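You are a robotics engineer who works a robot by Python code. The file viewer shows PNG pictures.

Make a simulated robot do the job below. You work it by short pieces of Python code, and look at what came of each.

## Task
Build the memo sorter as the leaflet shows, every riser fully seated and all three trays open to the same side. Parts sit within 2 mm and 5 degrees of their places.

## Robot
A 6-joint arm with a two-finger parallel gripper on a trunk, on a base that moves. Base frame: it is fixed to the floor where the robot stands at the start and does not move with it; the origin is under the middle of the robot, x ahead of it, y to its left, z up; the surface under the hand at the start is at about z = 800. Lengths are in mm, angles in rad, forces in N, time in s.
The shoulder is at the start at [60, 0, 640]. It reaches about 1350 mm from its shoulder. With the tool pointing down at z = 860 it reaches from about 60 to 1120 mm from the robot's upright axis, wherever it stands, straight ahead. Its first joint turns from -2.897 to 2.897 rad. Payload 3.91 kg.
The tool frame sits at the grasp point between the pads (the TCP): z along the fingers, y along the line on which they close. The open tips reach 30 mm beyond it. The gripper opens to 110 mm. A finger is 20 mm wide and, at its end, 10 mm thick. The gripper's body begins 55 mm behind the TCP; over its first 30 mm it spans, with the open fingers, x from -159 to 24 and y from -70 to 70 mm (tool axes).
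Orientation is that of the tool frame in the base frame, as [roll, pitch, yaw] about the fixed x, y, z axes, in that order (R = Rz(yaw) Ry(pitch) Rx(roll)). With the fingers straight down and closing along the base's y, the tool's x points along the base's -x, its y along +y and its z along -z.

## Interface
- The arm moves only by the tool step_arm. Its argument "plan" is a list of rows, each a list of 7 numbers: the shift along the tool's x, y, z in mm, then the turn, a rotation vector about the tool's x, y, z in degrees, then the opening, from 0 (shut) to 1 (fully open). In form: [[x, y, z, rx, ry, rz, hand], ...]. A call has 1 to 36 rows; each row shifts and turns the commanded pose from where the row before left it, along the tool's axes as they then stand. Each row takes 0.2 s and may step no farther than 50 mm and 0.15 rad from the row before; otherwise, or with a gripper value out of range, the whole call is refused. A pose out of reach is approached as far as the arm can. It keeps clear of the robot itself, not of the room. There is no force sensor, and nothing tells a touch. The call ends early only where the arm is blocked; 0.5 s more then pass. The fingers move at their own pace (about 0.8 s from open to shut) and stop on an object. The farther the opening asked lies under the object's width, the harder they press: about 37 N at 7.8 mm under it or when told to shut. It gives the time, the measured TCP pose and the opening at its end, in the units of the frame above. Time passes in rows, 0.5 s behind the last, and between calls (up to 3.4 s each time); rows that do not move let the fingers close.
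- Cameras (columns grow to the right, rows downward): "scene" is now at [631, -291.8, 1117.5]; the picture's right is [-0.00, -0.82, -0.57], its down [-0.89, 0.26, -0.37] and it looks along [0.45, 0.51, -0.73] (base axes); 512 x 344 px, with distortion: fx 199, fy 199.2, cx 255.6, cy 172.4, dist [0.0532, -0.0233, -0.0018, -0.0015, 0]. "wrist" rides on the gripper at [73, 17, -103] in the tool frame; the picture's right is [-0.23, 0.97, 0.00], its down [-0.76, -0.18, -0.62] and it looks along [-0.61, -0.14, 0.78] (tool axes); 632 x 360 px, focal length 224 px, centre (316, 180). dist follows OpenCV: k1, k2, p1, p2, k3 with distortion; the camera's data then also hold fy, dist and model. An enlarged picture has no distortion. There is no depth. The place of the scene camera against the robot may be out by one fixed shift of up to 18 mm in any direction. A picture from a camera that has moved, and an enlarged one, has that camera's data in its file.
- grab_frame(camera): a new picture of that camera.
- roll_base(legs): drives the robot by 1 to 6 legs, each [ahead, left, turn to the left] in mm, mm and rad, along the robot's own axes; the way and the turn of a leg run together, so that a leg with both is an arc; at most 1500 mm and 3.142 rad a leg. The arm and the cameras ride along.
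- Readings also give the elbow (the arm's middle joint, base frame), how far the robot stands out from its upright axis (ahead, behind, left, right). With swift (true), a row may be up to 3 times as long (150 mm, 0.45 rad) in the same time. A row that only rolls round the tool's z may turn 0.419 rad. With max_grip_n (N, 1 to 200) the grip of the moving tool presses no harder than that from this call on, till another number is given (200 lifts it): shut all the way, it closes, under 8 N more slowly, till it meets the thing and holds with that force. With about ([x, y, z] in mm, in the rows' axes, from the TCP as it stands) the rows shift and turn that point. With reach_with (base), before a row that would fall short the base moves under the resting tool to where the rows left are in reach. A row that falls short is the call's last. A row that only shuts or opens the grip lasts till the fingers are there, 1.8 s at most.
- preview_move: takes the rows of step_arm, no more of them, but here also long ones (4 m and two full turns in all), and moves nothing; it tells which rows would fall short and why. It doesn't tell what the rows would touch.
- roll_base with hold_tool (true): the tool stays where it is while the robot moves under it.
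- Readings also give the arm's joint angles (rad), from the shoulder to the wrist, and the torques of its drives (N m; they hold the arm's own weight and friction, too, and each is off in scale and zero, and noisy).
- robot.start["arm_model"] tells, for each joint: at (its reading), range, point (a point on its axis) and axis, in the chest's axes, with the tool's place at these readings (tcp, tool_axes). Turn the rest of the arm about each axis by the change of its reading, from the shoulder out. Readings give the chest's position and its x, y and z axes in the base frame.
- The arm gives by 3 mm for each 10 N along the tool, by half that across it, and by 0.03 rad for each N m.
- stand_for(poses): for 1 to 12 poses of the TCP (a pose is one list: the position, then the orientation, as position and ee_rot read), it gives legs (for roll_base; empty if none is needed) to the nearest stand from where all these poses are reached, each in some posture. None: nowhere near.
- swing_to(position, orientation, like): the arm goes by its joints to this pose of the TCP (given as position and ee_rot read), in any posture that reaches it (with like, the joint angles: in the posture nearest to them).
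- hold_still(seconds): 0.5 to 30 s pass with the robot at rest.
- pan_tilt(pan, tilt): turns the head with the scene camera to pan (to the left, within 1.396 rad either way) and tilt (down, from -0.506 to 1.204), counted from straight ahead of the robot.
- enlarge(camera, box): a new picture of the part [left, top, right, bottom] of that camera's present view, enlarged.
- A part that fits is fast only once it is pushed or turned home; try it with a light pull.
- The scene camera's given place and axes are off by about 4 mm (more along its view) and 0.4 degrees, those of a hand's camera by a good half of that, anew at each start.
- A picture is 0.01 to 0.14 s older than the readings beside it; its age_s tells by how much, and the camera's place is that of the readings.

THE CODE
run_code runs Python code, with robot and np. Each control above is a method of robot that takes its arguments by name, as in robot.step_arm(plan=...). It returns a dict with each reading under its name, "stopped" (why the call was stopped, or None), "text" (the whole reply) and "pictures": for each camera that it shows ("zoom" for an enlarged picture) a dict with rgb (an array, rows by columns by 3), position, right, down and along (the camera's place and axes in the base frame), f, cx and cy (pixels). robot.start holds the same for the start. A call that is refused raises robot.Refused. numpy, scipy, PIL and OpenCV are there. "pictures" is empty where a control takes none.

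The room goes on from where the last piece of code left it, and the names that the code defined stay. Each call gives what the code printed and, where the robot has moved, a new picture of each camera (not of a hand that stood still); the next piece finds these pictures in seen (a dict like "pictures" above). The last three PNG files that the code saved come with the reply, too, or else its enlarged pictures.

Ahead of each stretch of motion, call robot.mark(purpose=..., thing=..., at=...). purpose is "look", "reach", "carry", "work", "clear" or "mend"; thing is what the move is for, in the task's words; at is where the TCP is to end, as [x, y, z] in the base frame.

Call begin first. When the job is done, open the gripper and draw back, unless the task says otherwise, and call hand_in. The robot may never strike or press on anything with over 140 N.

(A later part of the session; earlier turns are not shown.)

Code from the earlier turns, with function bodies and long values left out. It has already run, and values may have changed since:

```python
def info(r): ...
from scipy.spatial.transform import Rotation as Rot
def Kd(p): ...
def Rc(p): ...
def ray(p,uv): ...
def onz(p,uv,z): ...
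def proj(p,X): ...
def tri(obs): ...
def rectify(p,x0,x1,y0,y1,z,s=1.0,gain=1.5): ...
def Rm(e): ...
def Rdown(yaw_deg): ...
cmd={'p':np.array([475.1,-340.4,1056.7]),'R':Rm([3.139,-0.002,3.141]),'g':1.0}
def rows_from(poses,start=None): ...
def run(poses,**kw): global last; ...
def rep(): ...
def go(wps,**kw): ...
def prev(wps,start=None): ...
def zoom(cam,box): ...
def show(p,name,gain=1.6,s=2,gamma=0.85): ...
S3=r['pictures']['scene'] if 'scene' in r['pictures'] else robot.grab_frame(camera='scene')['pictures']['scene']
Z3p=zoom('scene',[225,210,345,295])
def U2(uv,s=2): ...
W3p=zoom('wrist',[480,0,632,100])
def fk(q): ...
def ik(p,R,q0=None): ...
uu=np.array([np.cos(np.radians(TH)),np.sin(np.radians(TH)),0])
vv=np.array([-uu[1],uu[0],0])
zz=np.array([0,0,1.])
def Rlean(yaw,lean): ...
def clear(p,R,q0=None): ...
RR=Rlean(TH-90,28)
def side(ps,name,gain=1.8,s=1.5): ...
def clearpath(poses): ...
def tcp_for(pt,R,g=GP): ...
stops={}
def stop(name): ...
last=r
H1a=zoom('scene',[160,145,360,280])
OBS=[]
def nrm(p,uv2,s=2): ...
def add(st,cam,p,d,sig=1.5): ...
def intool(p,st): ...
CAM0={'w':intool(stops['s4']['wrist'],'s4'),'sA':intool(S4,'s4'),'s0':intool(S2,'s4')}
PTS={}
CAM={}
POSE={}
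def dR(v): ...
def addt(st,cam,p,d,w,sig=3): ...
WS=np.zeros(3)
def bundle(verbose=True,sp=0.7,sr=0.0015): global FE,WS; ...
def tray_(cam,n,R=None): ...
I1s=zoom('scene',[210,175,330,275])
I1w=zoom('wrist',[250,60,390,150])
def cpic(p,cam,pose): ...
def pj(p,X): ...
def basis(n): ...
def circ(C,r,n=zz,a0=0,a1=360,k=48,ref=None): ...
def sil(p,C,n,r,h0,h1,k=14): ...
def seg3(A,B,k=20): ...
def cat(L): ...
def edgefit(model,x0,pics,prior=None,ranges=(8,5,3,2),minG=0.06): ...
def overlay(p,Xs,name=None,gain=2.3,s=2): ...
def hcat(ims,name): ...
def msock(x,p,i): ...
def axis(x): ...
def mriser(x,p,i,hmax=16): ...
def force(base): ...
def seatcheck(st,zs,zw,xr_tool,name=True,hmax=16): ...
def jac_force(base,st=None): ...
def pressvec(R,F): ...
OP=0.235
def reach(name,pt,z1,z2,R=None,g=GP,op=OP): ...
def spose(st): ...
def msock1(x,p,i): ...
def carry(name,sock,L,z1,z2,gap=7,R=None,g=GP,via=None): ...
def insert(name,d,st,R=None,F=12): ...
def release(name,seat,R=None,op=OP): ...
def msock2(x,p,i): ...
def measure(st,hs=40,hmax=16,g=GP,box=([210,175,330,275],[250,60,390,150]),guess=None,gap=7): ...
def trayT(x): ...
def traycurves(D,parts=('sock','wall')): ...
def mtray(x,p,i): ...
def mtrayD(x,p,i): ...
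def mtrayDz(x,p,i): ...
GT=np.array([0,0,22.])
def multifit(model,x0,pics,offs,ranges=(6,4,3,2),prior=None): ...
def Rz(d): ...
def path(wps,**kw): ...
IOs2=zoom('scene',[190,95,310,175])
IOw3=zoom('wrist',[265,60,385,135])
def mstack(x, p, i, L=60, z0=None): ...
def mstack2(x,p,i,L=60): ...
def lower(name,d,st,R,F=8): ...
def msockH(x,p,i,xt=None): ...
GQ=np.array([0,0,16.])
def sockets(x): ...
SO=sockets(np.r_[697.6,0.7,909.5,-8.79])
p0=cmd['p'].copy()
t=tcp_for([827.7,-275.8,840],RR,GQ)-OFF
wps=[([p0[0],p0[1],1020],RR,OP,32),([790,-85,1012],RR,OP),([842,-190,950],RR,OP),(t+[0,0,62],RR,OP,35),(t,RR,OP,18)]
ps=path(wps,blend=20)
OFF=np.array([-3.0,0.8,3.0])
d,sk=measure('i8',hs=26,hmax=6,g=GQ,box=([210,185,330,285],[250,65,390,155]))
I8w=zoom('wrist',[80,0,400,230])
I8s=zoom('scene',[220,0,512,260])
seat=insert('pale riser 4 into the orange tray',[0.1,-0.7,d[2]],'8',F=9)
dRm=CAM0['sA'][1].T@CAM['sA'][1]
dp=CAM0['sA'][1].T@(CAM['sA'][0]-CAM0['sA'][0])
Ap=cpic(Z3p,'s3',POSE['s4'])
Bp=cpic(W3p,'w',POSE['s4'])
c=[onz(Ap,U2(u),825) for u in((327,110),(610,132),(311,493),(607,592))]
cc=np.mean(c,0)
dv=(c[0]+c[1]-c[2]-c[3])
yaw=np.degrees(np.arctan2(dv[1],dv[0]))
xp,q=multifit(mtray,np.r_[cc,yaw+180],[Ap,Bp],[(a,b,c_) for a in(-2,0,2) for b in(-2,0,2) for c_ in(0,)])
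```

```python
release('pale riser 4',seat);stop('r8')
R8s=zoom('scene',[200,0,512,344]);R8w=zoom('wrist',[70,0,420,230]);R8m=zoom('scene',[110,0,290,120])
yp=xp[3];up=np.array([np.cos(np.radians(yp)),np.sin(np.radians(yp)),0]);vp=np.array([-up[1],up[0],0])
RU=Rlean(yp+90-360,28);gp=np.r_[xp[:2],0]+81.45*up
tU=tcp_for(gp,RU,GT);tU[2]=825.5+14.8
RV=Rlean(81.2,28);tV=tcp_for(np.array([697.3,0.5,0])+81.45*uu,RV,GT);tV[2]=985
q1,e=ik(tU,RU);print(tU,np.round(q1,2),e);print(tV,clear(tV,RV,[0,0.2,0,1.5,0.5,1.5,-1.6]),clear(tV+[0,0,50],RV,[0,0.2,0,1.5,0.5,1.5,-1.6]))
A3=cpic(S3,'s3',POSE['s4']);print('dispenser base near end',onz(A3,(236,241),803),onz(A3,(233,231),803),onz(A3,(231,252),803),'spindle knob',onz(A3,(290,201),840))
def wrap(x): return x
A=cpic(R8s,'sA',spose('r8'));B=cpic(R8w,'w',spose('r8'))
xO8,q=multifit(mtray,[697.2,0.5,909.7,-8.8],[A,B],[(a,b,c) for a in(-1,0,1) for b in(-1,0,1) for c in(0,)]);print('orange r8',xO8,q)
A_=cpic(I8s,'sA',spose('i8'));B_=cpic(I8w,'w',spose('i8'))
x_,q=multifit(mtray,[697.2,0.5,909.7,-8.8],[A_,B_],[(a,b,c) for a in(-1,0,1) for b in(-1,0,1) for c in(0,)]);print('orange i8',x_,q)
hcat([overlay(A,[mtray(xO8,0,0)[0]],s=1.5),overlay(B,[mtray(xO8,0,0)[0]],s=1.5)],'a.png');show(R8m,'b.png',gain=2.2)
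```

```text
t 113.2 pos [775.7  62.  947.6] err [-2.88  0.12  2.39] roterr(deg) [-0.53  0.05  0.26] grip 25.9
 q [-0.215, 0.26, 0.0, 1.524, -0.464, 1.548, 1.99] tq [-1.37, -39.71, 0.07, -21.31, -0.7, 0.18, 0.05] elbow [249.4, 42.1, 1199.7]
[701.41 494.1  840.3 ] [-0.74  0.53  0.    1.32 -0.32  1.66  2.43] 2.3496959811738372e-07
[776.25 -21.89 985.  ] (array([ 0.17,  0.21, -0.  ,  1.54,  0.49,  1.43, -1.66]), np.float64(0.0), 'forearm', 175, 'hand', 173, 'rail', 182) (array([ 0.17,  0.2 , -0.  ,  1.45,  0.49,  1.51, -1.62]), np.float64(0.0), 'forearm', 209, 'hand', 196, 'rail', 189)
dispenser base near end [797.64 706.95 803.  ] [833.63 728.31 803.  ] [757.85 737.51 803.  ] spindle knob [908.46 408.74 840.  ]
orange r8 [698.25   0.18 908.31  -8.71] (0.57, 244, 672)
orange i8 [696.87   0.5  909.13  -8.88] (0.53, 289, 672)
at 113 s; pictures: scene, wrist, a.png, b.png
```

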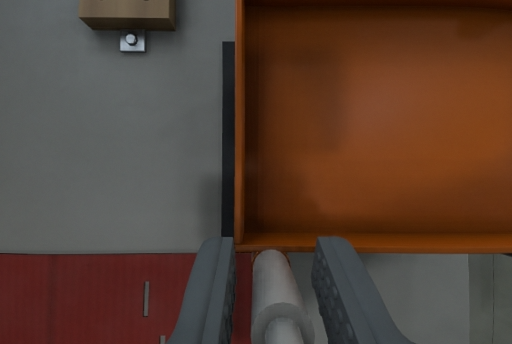

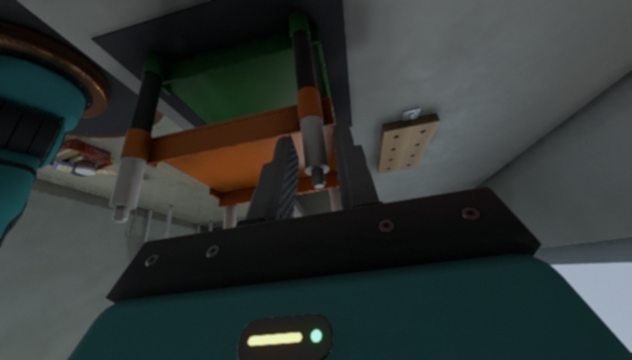

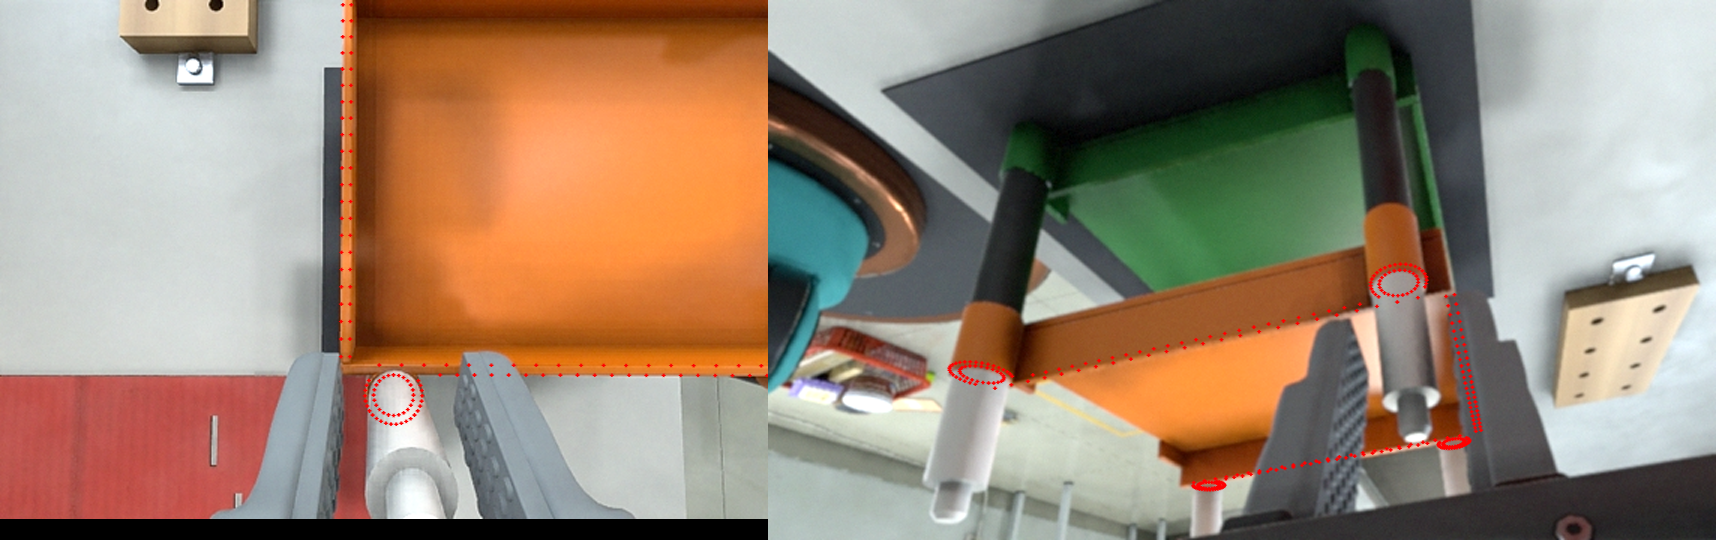

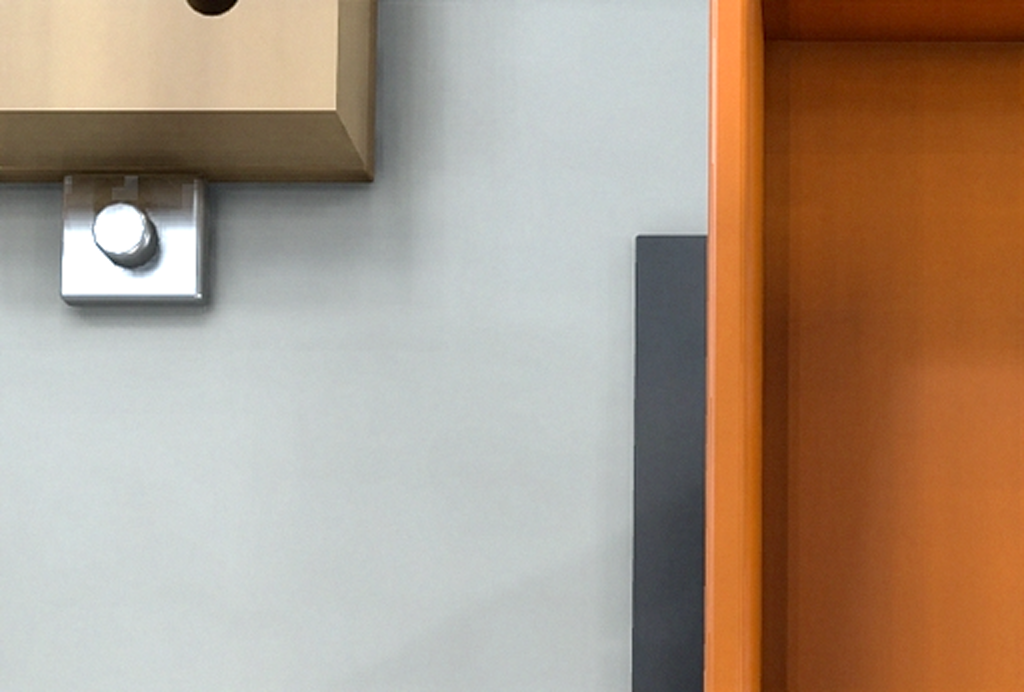

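```python
OFF=np.array([-3.0,0.5,2.5]);t=tU-OFF;p0=cmd['p'].copy()
wps=[([p0[0],p0[1],1022],RR,OP,32),([p0[0]-15,p0[1]+110,1015],RR,OP),(t+[0,-10,80],RU,0.25),(t+[0,0,35],RU,0.25,28)]
ps=path(wps,blend=20);print(len(ps),clearpath(ps));prev(wps)
robot.mark(purpose='reach',thing='purple tray',at=t.tolist())
run(ps);stop('hp')
HPs=zoom('scene',[0,60,330,300]);HPw=zoom('wrist',[270,0,632,206]);HPf=zoom('scene',[180,220,370,344])
A=cpic(HPs,'sA',spose('hp'));B=cpic(HPw,'w',spose('hp'))
x,q=multifit(mtray,xp,[A,B],[(a,b,c) for a in(-2,0,2) for b in(-2,0,2) for c in(-2,0)]);print(x,q)
P,R=spose('hp');t_,R_=trayT(x);print('grip point in tray frame',R_.T@(P+R@GT-t_),'hand yaw',np.degrees(np.arctan2(-R[0,1],R[1,1])),'tip above rim',P[2]-31.2-x[2])
overlay(A,[mtray(x,0,0)[0]],'a.png');overlay(B,[mtray(x,0,0)[0]],'b.png');
```

```text
15 {'forearm': np.float64(409.0), 'hand': np.float64(319.0), 'rail': np.float64(323.0), 'head': np.float64(258.0)}
every row is in reach
t 116.7 pos [700.7 494.1 872.7] err [-3.71  0.5  -0.1 ] roterr(deg) [-0.26 -0.11 -0.11] grip 27.0
 q [-0.74, 0.508, 0.0, 1.286, -0.33, 1.71, 2.416] tq [-0.02, -52.22, 0.2, -20.69, -0.71, 0.63, 0.05] elbow [303.5, 221.2, 1133.7]
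[781.55 475.8  822.39 174.71] (0.45, 249, 672)
grip point in tray frame [82.16 -0.35 30.93] hand yaw -95.3611258395375 tip above rim 19.107955856723038
at 117 s; pictures: scene, wrist, a.png, b.png
```

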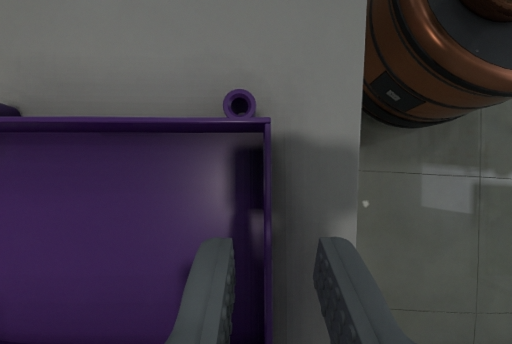

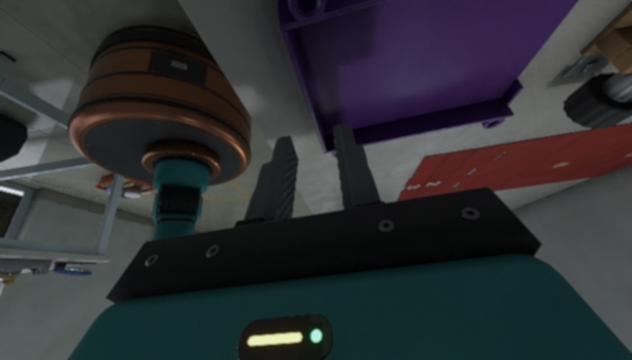

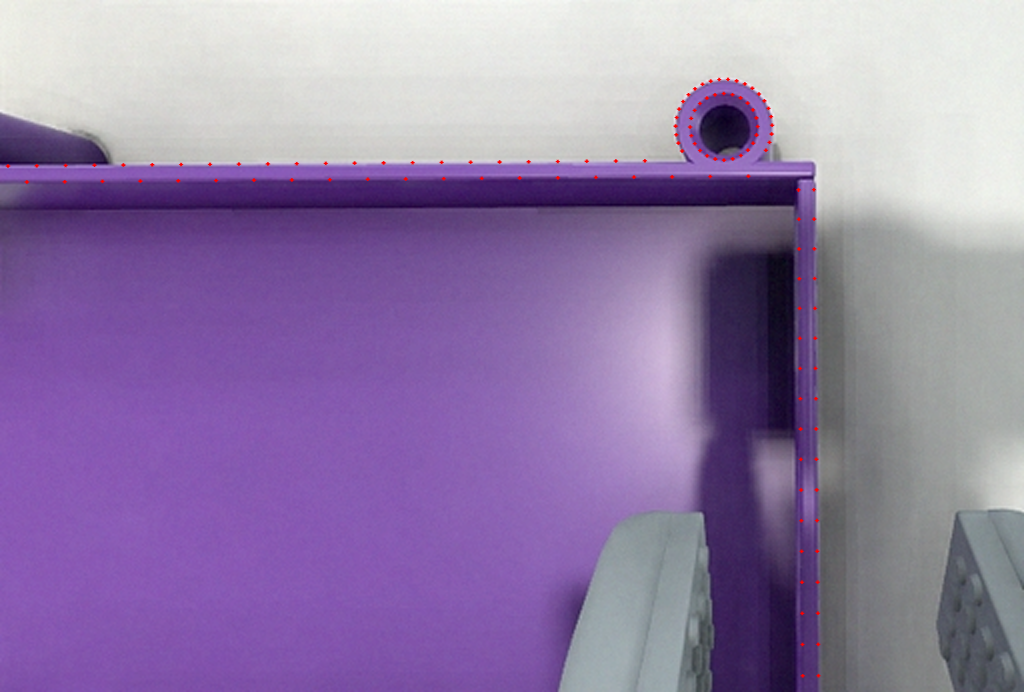

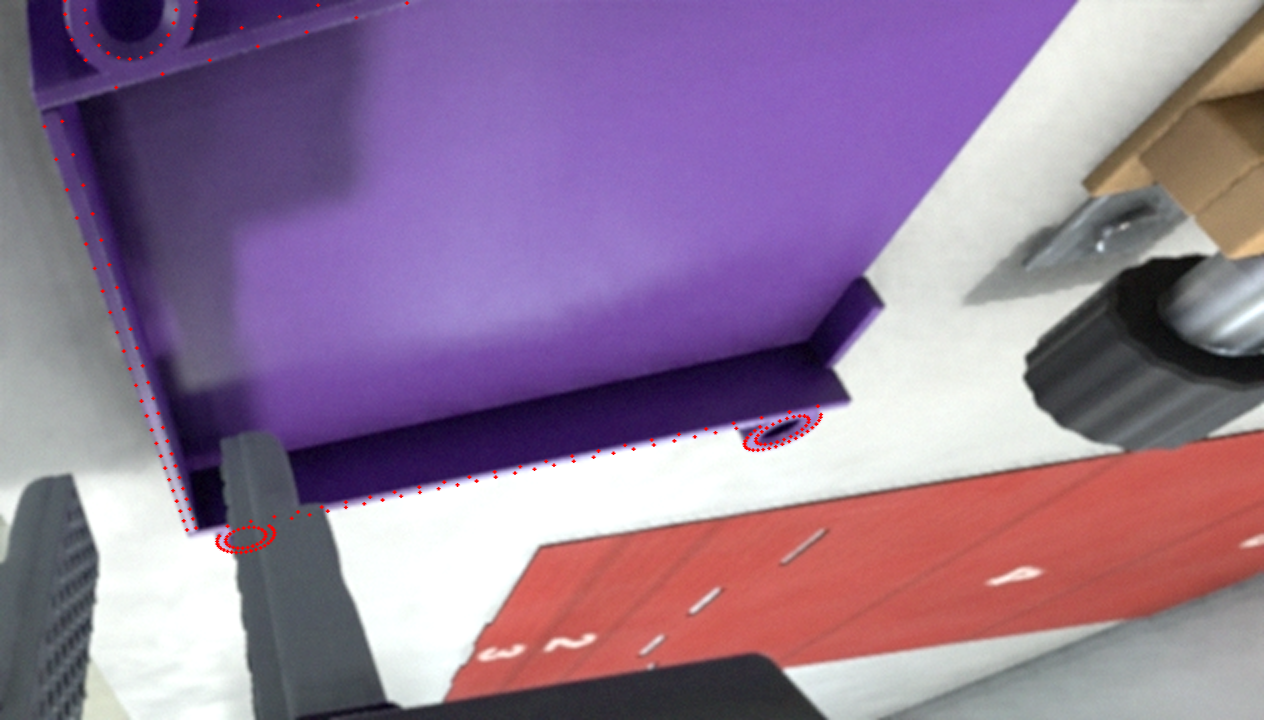

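```python
t=cmd['p']-[0,0,35.6]-0.6*up+0.3*vp
ps=path([(t,RU,0.13,18)])+[(t,RU,0.13),(t,RU,0.0)]
robot.mark(purpose='reach',thing='purple tray',at=t.tolist())
run(ps);stop('gp')
GPs=zoom('scene',[0,40,360,290]);GPw=zoom('wrist',[250,0,632,218])
A=cpic(GPs,'sA',spose('gp'));B=cpic(GPw,'w',spose('gp'));P,R=spose('gp')
x0=np.r_[(P+R@GT-81.45*up)[:2],P[2]-14.7,x[3],0,0]
x6,q=multifit(mtray,x0,[A,B],[(a,b,c) for a in(-.5,.5) for b in(-1,0,1) for c in(-1,1)]);print(x6,q)
t_,R_=trayT(x6);print('grip point in tray frame',R_.T@(P+R@GT-t_),'force',jac_force(stops['hp']['tq']))
inhand=(R.T@(t_-P),R.T@R_)
hcat([overlay(A,[mtray(x6,0,0)[0]],s=1.5),overlay(B,[mtray(x6,0,0)[0]],s=1.5)],'a.png')
```

```text
t 118.7 pos [702.2 494.7 836.8] err [-2.78  1.46 -0.4 ] roterr(deg) [-0.48  0.01  0.18] grip 2.1
 q [-0.738, 0.522, 0.0, 1.332, -0.33, 1.658, 2.433] tq [-1.04, -50.19, 0.43, -20.36, -0.95, 0.94, -0.01] elbow [310.2, 225.7, 1133.5]
[782.52 477.33 822.78 174.92  -0.35  -0.33] (0.49, 256, 672)
grip point in tray frame [81.5   0.33 -5.79] force [0.71 0.67 1.16]
at 119 s; pictures: scene, wrist, a.png
```

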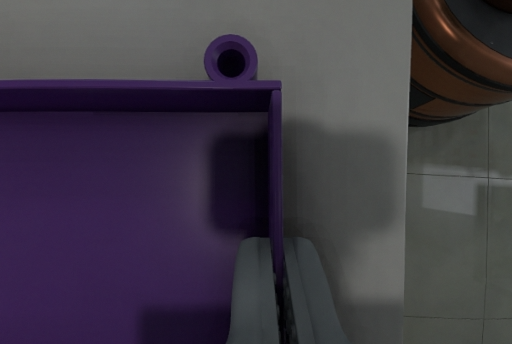

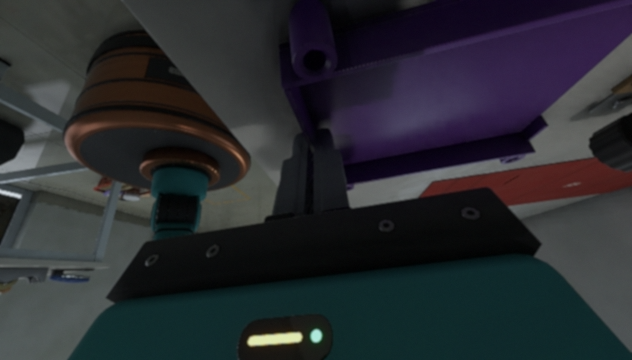

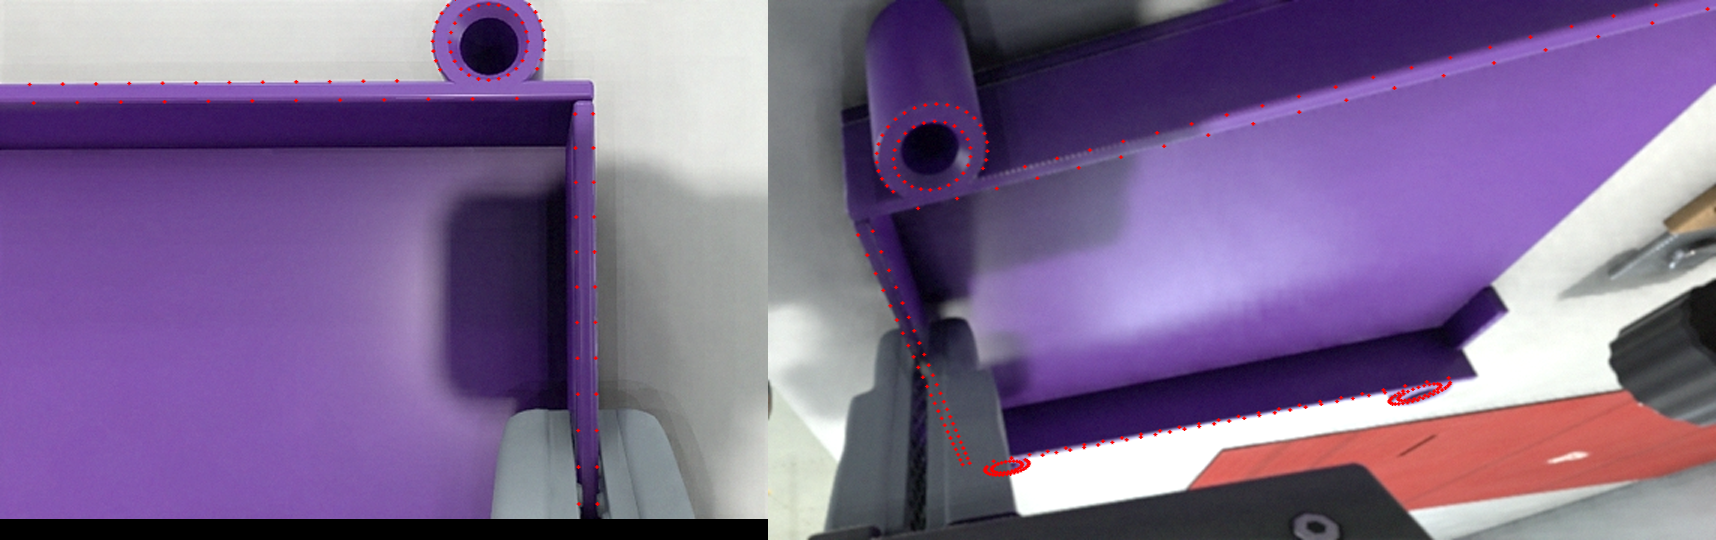

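```python
y0=yp+90-360;y1=81.2
off_c=inhand[0]
OFF1=np.array([-2.8,0.3,2.8]);c0=cmd['p']+RU@off_c;c1=np.array([697.3,0.4,1006.])-OFF1
wps=[(cmd['p']+[0,0,12],RU,0,12),(cmd['p']+[0,0,62],RU,0,30)]
for s in np.linspace(0,1,9)[1:]:
    R=Rlean(y0+(y1-y0)*s,28);c=c0+(c1-c0)*s;c[2]=c0[2]+62+(c1[2]-c0[2]-62)*min(1,np.sin(min(s/0.5,1)*np.pi/2))
    wps.append((c-R@off_c,R,0,45))
RV=Rlean(y1,28);h=np.array([697.3,0.4,985.5])-OFF1-RV@off_c
wps.append((h,RV,0,14))
ps=path(wps,blend=12);print(len(ps),clearpath(ps),h)
for p,R,g in ps[::2]: print(np.round(p+R@off_c+OFF1-[0,0,24]),round(np.degrees(np.arctan2(-R[0,1],R[1,1]))))
print(robot.preview_move(plan=rows_from(ps[:36]))['text'])
```

```text
28 {'forearm': np.float64(183.0), 'hand': np.float64(178.0), 'rail': np.float64(110.0), 'head': np.float64(294.0)} [779.14 -22.34 996.84]
[782. 476. 813.] -95
[782. 473. 864.] -95
[776. 435. 895.] -80
[769. 395. 923.] -65
[761. 354. 949.] -50
[754. 313. 967.] -34
[746. 272. 977.] -19
[738. 231. 982.] -4
[731. 190. 982.] 11
[723. 149. 982.] 27
[716. 107. 982.] 42
[709.  66. 982.] 57
[700.  25. 982.] 72
[697.   1. 974.] 81
every row is in reach
at 119 s; pictures: scene, wrist
```

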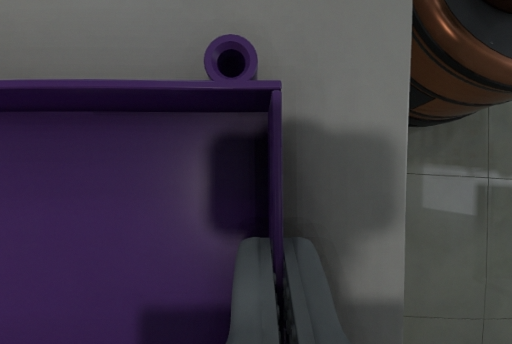

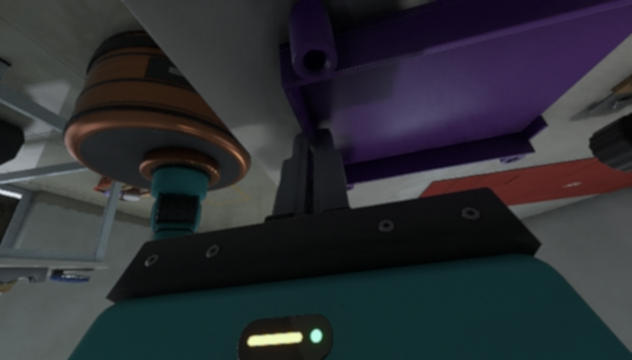

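```python
robot.mark(purpose='carry',thing='purple tray',at=h.tolist())
run(ps);stop('ip');print(last['text'])
IPs=zoom('scene',[0,20,400,290]);IPw=zoom('wrist',[250,0,632,218])
A=cpic(IPs,'sA',spose('ip'));B=cpic(IPw,'w',spose('ip'));P,R=spose('ip')
t0=P+R@inhand[0];e0=Rot.from_matrix(R@inhand[1]).as_euler('xyz',degrees=True)
xq,q=multifit(mtray,np.r_[t0,e0[2],e0[0],e0[1]],[A,B],[(a,b,c) for a in(-.7,.7) for b in(-.5,.5) for c in(-.7,.7)]);print('purple',xq,q,'expected',t0,e0)
hcat([overlay(A,[mtray(xq,0,0)[0]],s=1.5),overlay(B,[mtray(xq,0,0)[0]],s=1.5)],'a.png')
```

```text
t 125.1 pos [775.1 -24.  999. ] err [-4.04 -1.66  2.16] roterr(deg) [ 0.01 -0.08  0.09] grip 2.1
 q [0.168, 0.19, 0.0, 1.517, 0.492, 1.452, -1.651] tq [-0.18, -36.46, 0.82, -22.19, 0.58, -0.16, 0.09] elbow [215.8, -24.5, 1212.6]
time_s: 125.1
position: [775.1, -24.0, 999.0]
ee_rot: [-3.14, 0.489, -1.722]
grip_width: 2.1
joint angles: [0.168, 0.19, 0.0, 1.517, 0.492, 1.452, -1.651]
joint torques: [-0.18, -36.46, 0.82, -22.19, 0.58, -0.16, 0.09]
elbow: [215.8, -24.5, 1212.6]
joints allow a turn about the tool's z of: [4.538, -1.222]
robot x, y, heading: [-1.7, -0.0, -0.0]
stands out: [831.0, 305.0, 305.0, 305.0]
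chest position: [61.7, -0.2, 638.2]
chest axes: [[1.0, 0.0, -0.004], [0.0, 1.0, 0.0004], [0.004, -0.0004, 1.0]]
head pan, tilt: [0.002, 0.45]
purple [695.99  -2.03 984.77  -8.63  -0.83  -0.41] (0.51, 281, 672) expected [696.05  -1.68 984.75] [-0.81 -0.44 -8.71]
at 125 s; pictures: scene, wrist, a.png
```

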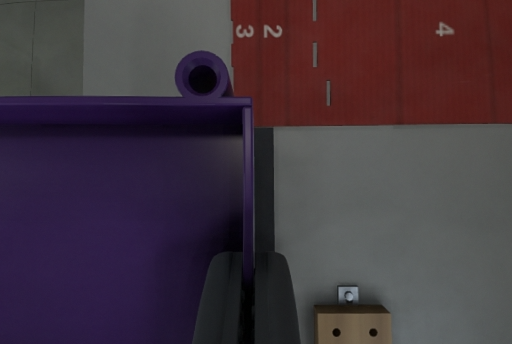

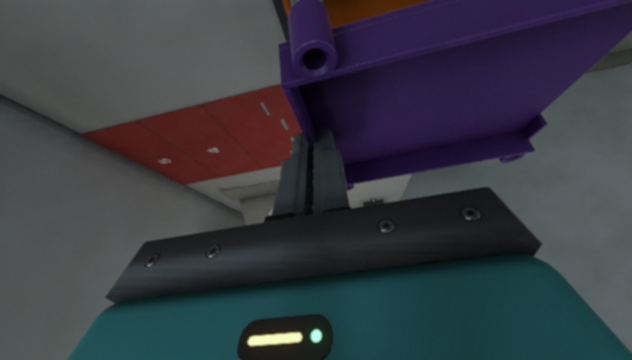

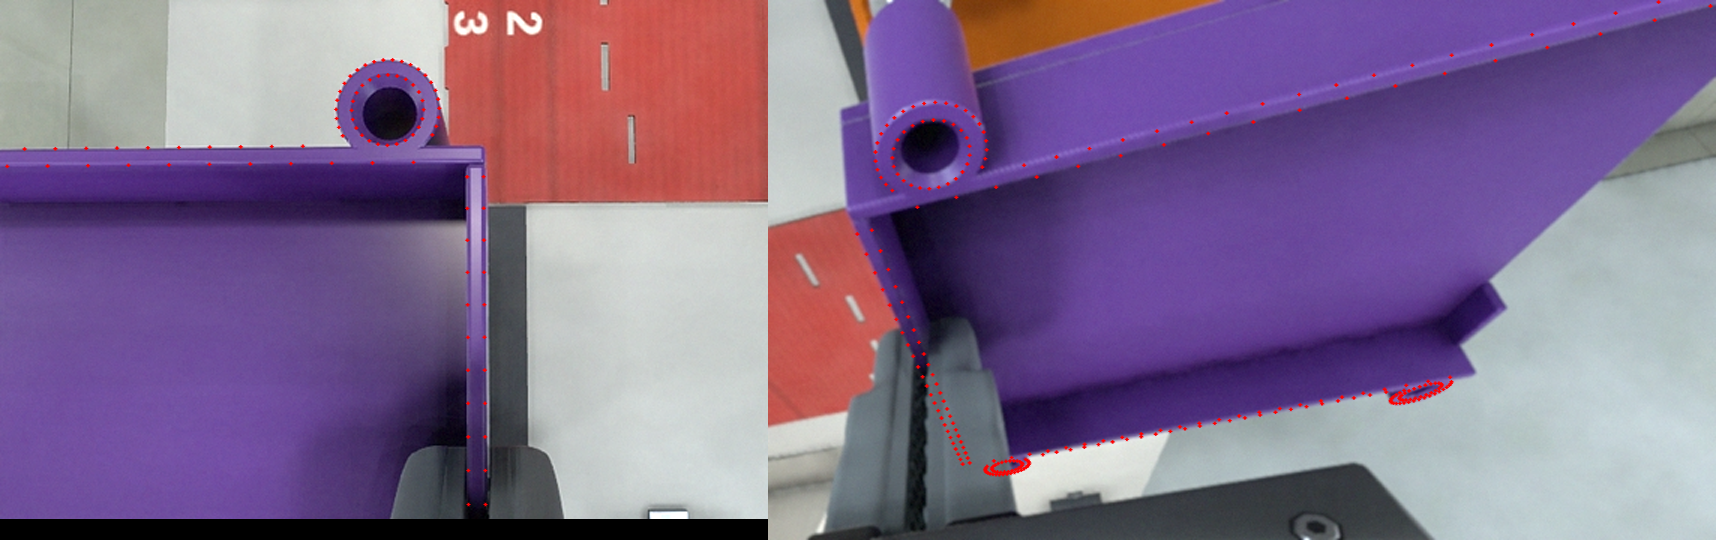

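```python
IPa=zoom('wrist',[255,0,385,74]);IPb=zoom('scene',[215,100,335,180]);IPc=zoom('scene',[290,270,400,344])
a_=cpic(IPa,'w',spose('ip'));b_=cpic(IPb,'sA',spose('ip'));c_=cpic(IPc,'sA',spose('ip'))
xT=np.array([697.3,0.4,909.5,-8.8]);S_=sockets(xT)
def stackcurves(p,k='BR'):
    C=S_[k];return cat([circ(C+[0,0,35],7),sil(p,C,zz,7,0,35),circ(C,7.95)])[0]
overlay(a_,[stackcurves(a_),mtray(xT,0,0)[0]],'a.png',gain=2.4);overlay(b_,[mtray(xT,0,0)[0]],'b.png',gain=2.4);overlay(c_,[np.array([PTS['blkFL'],PTS['blkBL']])],'c.png',gain=2.2);
```

```text
at 125 s; pictures: a.png, b.png, c.png
```

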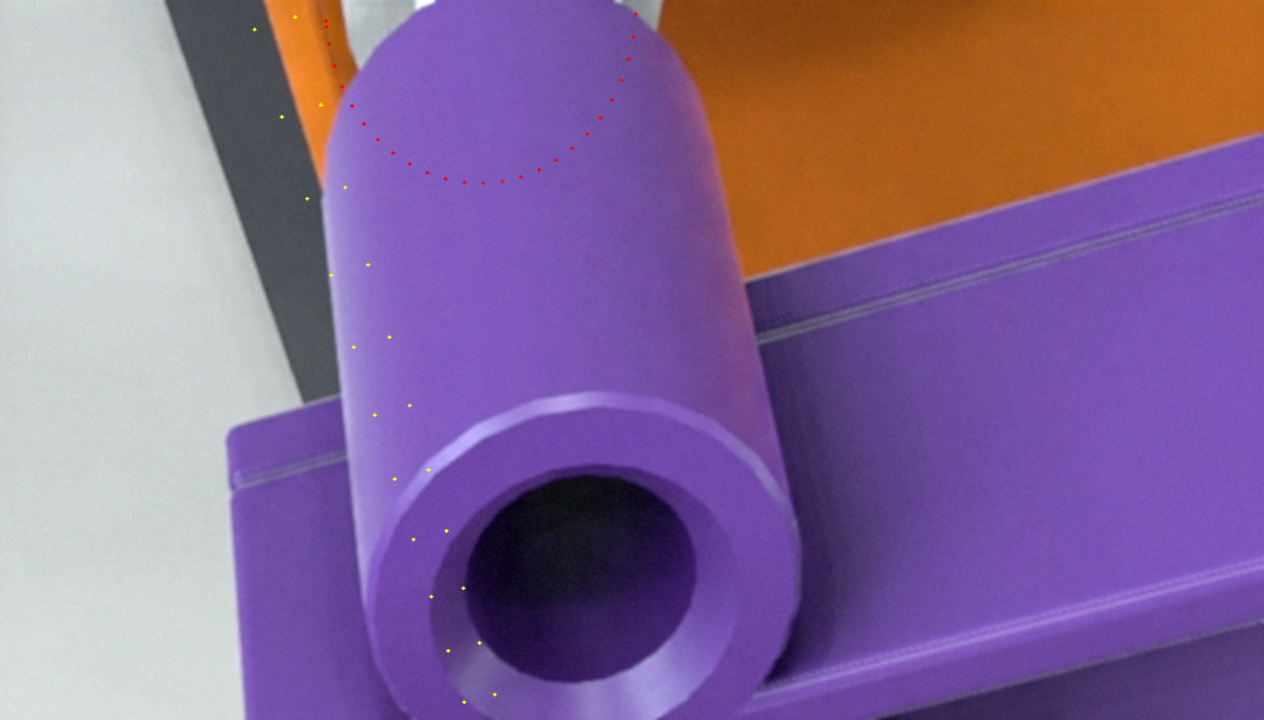

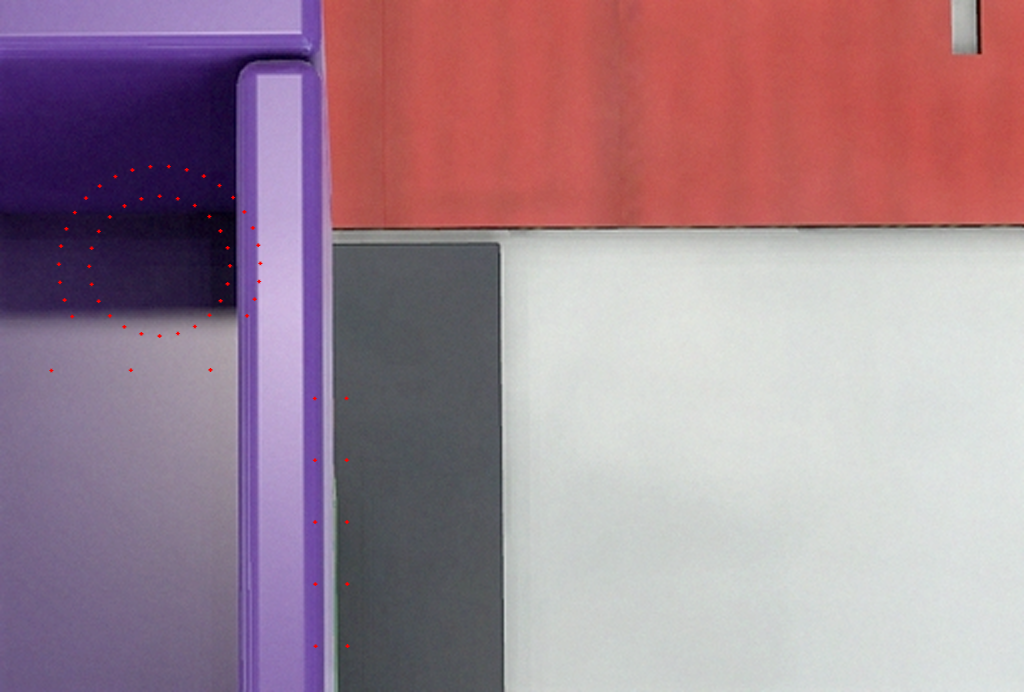

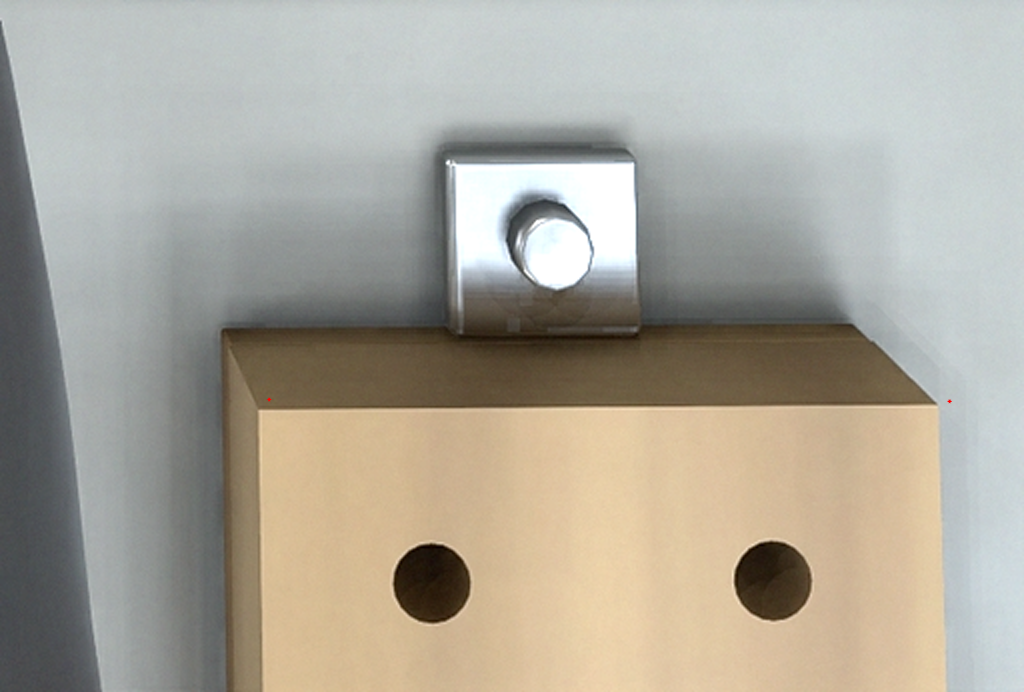

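```python
add('r8','sA',R8m,{'blkFL':(337,110),'blkFLb':(374,181),'screw':(122,228),'matBR':(636,236)},2)
add('r8','w',R8w,{'matFL':((883-768)/1.5*2,90/1.5*2),'matBR':((1492-768)/1.5*2,297/1.5*2),'blkFL':((1564-768)/1.5*2,311/1.5*2)},3)
add('ip','sA',IPc,{'blkFL':(258,409),'blkBL':(937,405),'blkFLb':(221,329),'screw':(558,254)},2)
add('ip','sA',IPb,{'matBL':(499,243)},2)
add('io','sA',IOs2,{'matBL':(256,113)},2);add('io','w',IOw3,{'matBL':(878,423)},2)
add('i1','sA',I1s,{'matFR':(781,13)},2);add('i1','w',I1w,{'matFR':(330,359)},2)
add('h1','sA',H1a,{'screw':(371,590)},3)
OBS[:]=[o for o in OBS if not(o[0]=='r8' and o[1]=='w' and o[2]=='blkFL')]
CAMk=dict(CAM);WSk=WS.copy()
bundle()
for k in ('matBL','matBR','matFL','matFR','screw','blkFL','blkBL'): print(k,PTS[k])
A=cpic(R8s,'sA',POSE['r8']);B=cpic(R8w,'w',POSE['r8'])
xT,q=multifit(mtray,[697.6,0.3,909.3,-8.8],[A,B],[(a,b,c) for a in(-1,0,1) for b in(-1,0,1) for c in(0,)]);print('orange r8',xT,q)
A=cpic(IPs,'sA',POSE['ip']);B=cpic(IPw,'w',POSE['ip'])
xq2,q=multifit(mtray,xq+[1,0,0,0,0,0],[A,B],[(a,b,c) for a in(-.7,.7) for b in(-.7,.7) for c in(-.7,.7)]);print('purple',xq2,q)
print('needed',xT-xq2[:4])
a_=cpic(IPa,'w',POSE['ip']);S_=sockets(xT);overlay(a_,[stackcurves(a_),mtray(xT,0,0)[0],mtray(xq2,0,0)[0]],'a.png',gain=2.4);
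```

```text
rms 0.5169910808352478 0.4546035875033626 shared [-0.94 -0.74  6.96 -3.5  -1.11  5.57 -0.38  0.74 -0.01  4.54  1.78  4.78]
tool res [[-1.1, -0.1], [-0.2, 0.4], [0.5, 0.2], [0.1, 0.4], [-0.2, 0.8], [-0.2, -1.0], [-0.3, -0.7], [-0.4, -0.7], [0.0, -0.4], [-0.4, -0.4], [-0.1, -0.6], [-0.8, -0.2], [0.6, -0.6], [0.2, -0.2], [0.0, 0.1], [0.1, 0.2], [0.2, -0.3], [-0.5, 0.2]]
h1 d [-0.02 -0.58 -0.39 -0.18 -0.49  1.07] true-cmd [-1.87 -0.15  2.01] [ 0.01  0.2  -0.1 ]
ho d [ 0.18 -0.51 -0.14 -0.12  0.06  0.15] true-cmd [-1.86  0.14  2.16] [-0.07 -0.12  0.15]
i1 d [-0.16  0.34  0.01  0.14  0.04 -0.07] true-cmd [-4.3   0.47  1.42] [-0.14 -0.11 -0.2 ]
io d [-0.38  0.15 -0.05  0.09  0.27  0.11] true-cmd [-3.58  0.87  2.74] [-0.31 -0.19  0.23]
ip d [ 0.97  0.22  0.25  0.26 -0.72 -0.1 ] true-cmd [-3.06 -1.43  2.41] [ 0.02 -0.12  0.09]
r8 d [-0.57  0.27  0.49 -0.01  0.36 -0.39] true-cmd [-3.44  0.39  2.88] [-0.53  0.07  0.24]
s4 d [ 0.09  0.05 -0.15 -0.32 -0.06 -0.14] true-cmd [-1.51  0.45  1.55] [ 0.13  0.11 -0.04]
s0 [-110.64    1.7   -12.73] [ 0.04  0.27  0.22  0.5  -0.58  0.12]
sA [-57.08   1.99 -14.07] [-0.07 -0.29 -0.07 -0.72  0.51  0.22]
w [  72.46   17.72 -102.78] [ 0.83  0.15  0.39 -1.31  0.36  1.89]
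matBL [816.73  79.8  801.34]
matBR [ 786.72 -117.45  801.1 ]
matFL [609.89 111.49 801.5 ]
matFR [579.02 -85.89 800.39]
screw [ 871.24 -128.73  805.42]
blkFL [ 829.79 -134.23  815.75]
blkBL [ 908.6  -146.59  815.56]
orange r8 [697.65   0.44 908.87  -8.73] (0.57, 245, 672)
purple [696.95  -1.81 984.91  -8.61  -0.82  -0.51] (0.52, 284, 672)
needed [  0.69   2.25 -76.04  -0.11]
at 125 s; pictures: a.png
```

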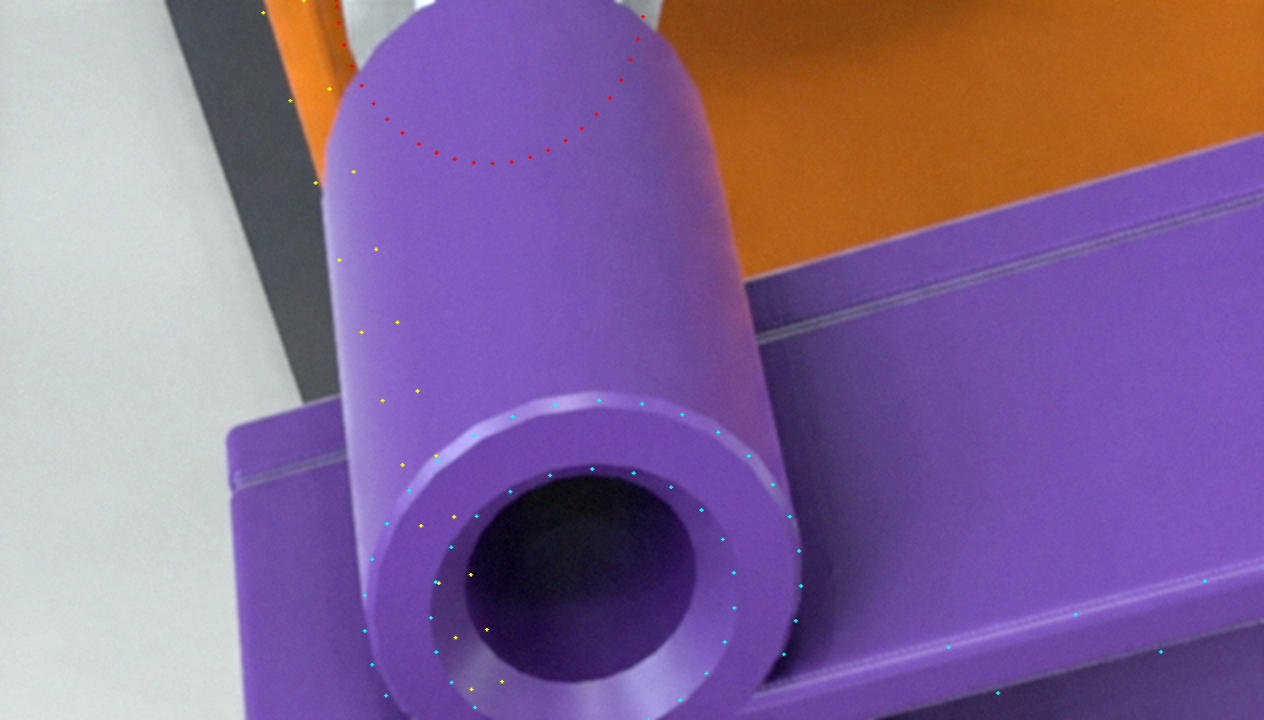

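```python
Rcor=dR(np.radians(0.6*uu+0.35*vv-0.1*zz));RW=Rcor@RV
cc=cmd['p']+RV@off_c;d=np.array([0.2,2.3,-6.6]);xy=d*[1,1,0]
pB=cc-RW@off_c;seat=pB+d-[0,0,10]
Rh=dR(np.radians(0.6*uu+0.35*vv-0.1*zz)*0.7)@RV
seq=[(cc-Rh@off_c+xy*0.7+[0,0,-1.2],Rh),(pB+xy+[0,0,-3],RW),(pB+xy+[0,0,-5],RW),(pB+d,RW),(pB+d-[0,0,2],RW),(pB+d-[0,0,4],RW),(pB+d-[0,0,6.5],RW),(pB+d-[0,0,9],RW),(seat+pressvec(RW,2),RW),(seat+pressvec(RW,5),RW)]
robot.mark(purpose='work',thing='purple tray onto the pale risers',at=seat.tolist())
run([(p,R,0) for p,R in seq]);stop('pp')
print('force',jac_force(stops['ip']['tq']),'moved',np.array(last['position'])-stops['ip']['p'])
PPs=zoom('scene',[0,20,400,290]);PPw=zoom('wrist',[250,0,632,218])
A=cpic(PPs,'sA',spose('pp'));B=cpic(PPw,'w',spose('pp'));P,R=spose('pp')
t0=P+R@inhand[0];e0=Rot.from_matrix(R@inhand[1]).as_euler('xyz',degrees=True)
xq3,q=multifit(mtray,np.r_[t0,e0[2],e0[0],e0[1]],[A,B],[(a,b,c) for a in(-.7,.7) for b in(-.5,.5) for c in(-.7,.7)]);print('purple',xq3,q,'expected',t0,e0)
hcat([overlay(A,[mtray(xq3,0,0)[0]],s=1.5),overlay(B,[mtray(xq3,0,0)[0]],s=1.5)],'a.png')
```

```text
t 127.3 pos [775.5 -21.4 982.2] err [-3.9  -1.37  5.04] roterr(deg) [-0.06  0.04 -0.19] grip 2.1
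 q [0.168, 0.194, 0.0, 1.546, 0.504, 1.428, -1.66] tq [-0.41, -33.03, 0.42, -19.1, 0.12, 0.2, 0.0] elbow [217.2, -26.0, 1212.2]
force [ 1.32 -0.52  5.15] moved [  0.4   2.6 -16.8]
purple [696.45   1.2  968.74  -9.02  -0.27  -0.  ] (0.5, 281, 672) expected [696.51   1.58 968.7 ] [-0.3   0.02 -9.09]
at 127 s; pictures: scene, wrist, a.png
```

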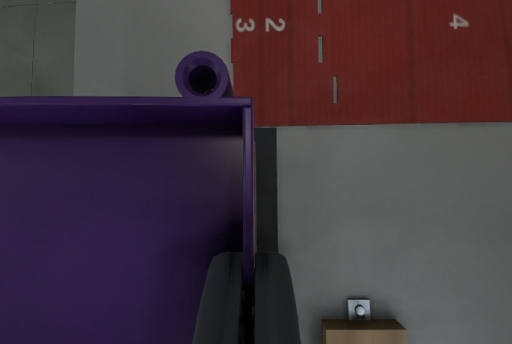

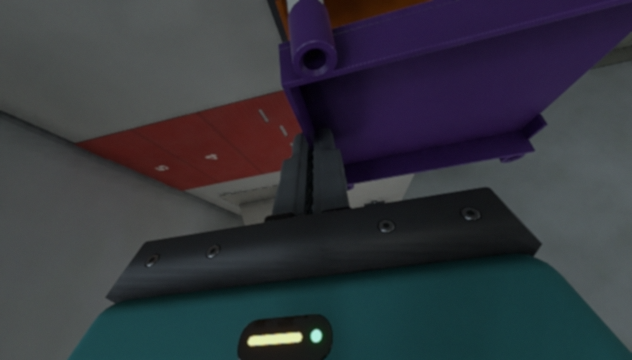

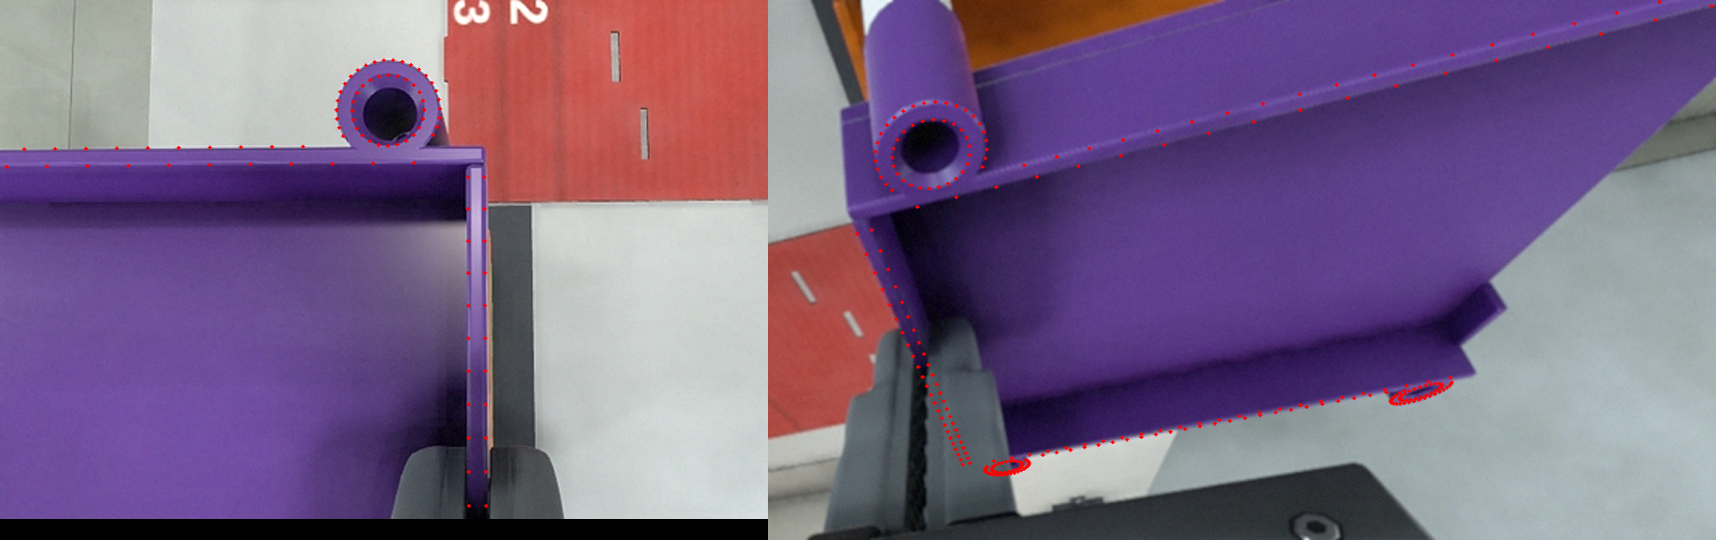

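```python
tE=np.array([510,-75,1050.])
robot.mark(purpose='clear',thing='memo sorter',at=tE.tolist())
run([(seat+pressvec(RW,1),RW,0),(seat+pressvec(RW,1),RW,0.22)]);stop('rp')
p0=cmd['p'].copy();RE=Rlean(70,28)
wps=[([p0[0],p0[1],1062],RW,0.25,28),(tE,RE,1.0)]
ps=path(wps,blend=22);print(len(ps),clearpath(ps));prev(wps)
run(ps);stop('end');
```

```text
t 128.7 pos [776.5 -19.5 981.6] err [-2.87  0.77  2.46] roterr(deg) [-0.05  0.09 -0.22] grip 24.0
 q [0.166, 0.195, 0.0, 1.546, 0.504, 1.428, -1.658] tq [-0.56, -35.87, -0.12, -21.18, 0.49, 0.01, 0.11] elbow [216.3, -26.0, 1216.8]
10 {'forearm': np.float64(184.0), 'hand': np.float64(180.0), 'rail': np.float64(112.0), 'head': np.float64(272.0)}
every row is in reach
t 131.2 pos [ 506.2  -73.2 1053.2] err [-3.8  1.8  3.2] roterr(deg) [-0.38 -0.27 -0.1 ] grip 110.3
 q [0.379, -0.26, 0.0, 1.895, 0.485, 1.52, -1.628] tq [-1.09, -10.07, 0.2, -21.68, 0.59, 0.1, 0.12] elbow [-38.4, 39.1, 1225.0]
at 131 s; pictures: scene, wrist
```

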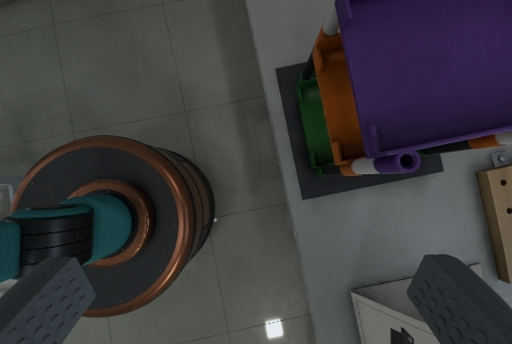

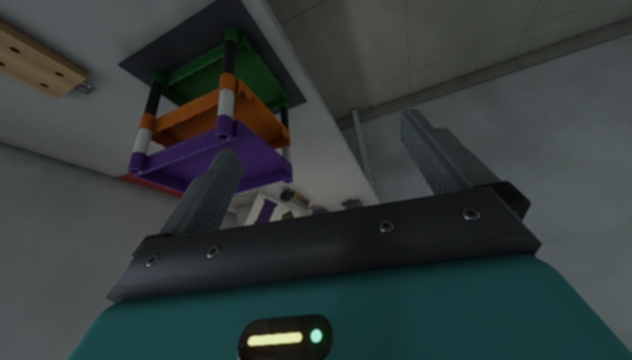

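```python
E1=zoom('wrist',[110,15,330,205]);E2=zoom('scene',[280,0,512,200]);E3=zoom('wrist',[120,65,260,180]);E4=zoom('wrist',[200,20,310,190])
A=cpic(E2,'sA',spose('end'));B=cpic(E1,'w',spose('end'))
def mside(x,p,i):
    t,R=trayT(x);T=lambda v:t+R@np.array(v,float);L=[]
    for sa,sb in((-1,-1),(1,-1),(-1,1)):
        C=T([sa*68,sb*66.55,0]);ref=p['position']-C
        L+=[sil(p,C,zz,7.95,-21,-3,8),circ(C,7.95,zz,-60,60,10,ref),circ(C-[0,0,24],7.95,zz,-60,60,10,ref)]
    L+=[seg3(T([-55,-61,0]),T([55,-61,0]),20),seg3(T([-55,-61,-24]),T([55,-61,-24]),20)]
    return cat(L)
res={}
for n,z in(('green',825.3),('orange',909.3),('purple',968.4)):
    res[n],q=multifit(mside,[697.4,0.5,z,-8.8],[A,B],[(a,b,c) for a in(-1,1) for b in(-1,1) for c in(-1,1)],ranges=(4,3,2),prior=[3,3,3,1]);print(n,res[n],q)
print(res['orange']-res['green'],res['purple']-res['orange'])
rot=lambda p:{'rgb':p['rgb'][::-1,::-1].copy()}
show(rot(E3),'a.png',gain=2.4);show(rot(E1),'b.png',gain=2.4);show(E2,'c.png',gain=2.2)
```

```text
green [697.79   3.09 824.89  -8.66] (0.6, 209, 296)
orange [697.01   1.24 910.2   -8.96] (0.62, 205, 296)
purple [696.38   2.27 969.88  -8.88] (0.61, 140, 296)
[-0.78 -1.86 85.32 -0.3 ] [-0.62  1.03 59.68  0.08]
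at 131 s; pictures: a.png, b.png, c.png
```

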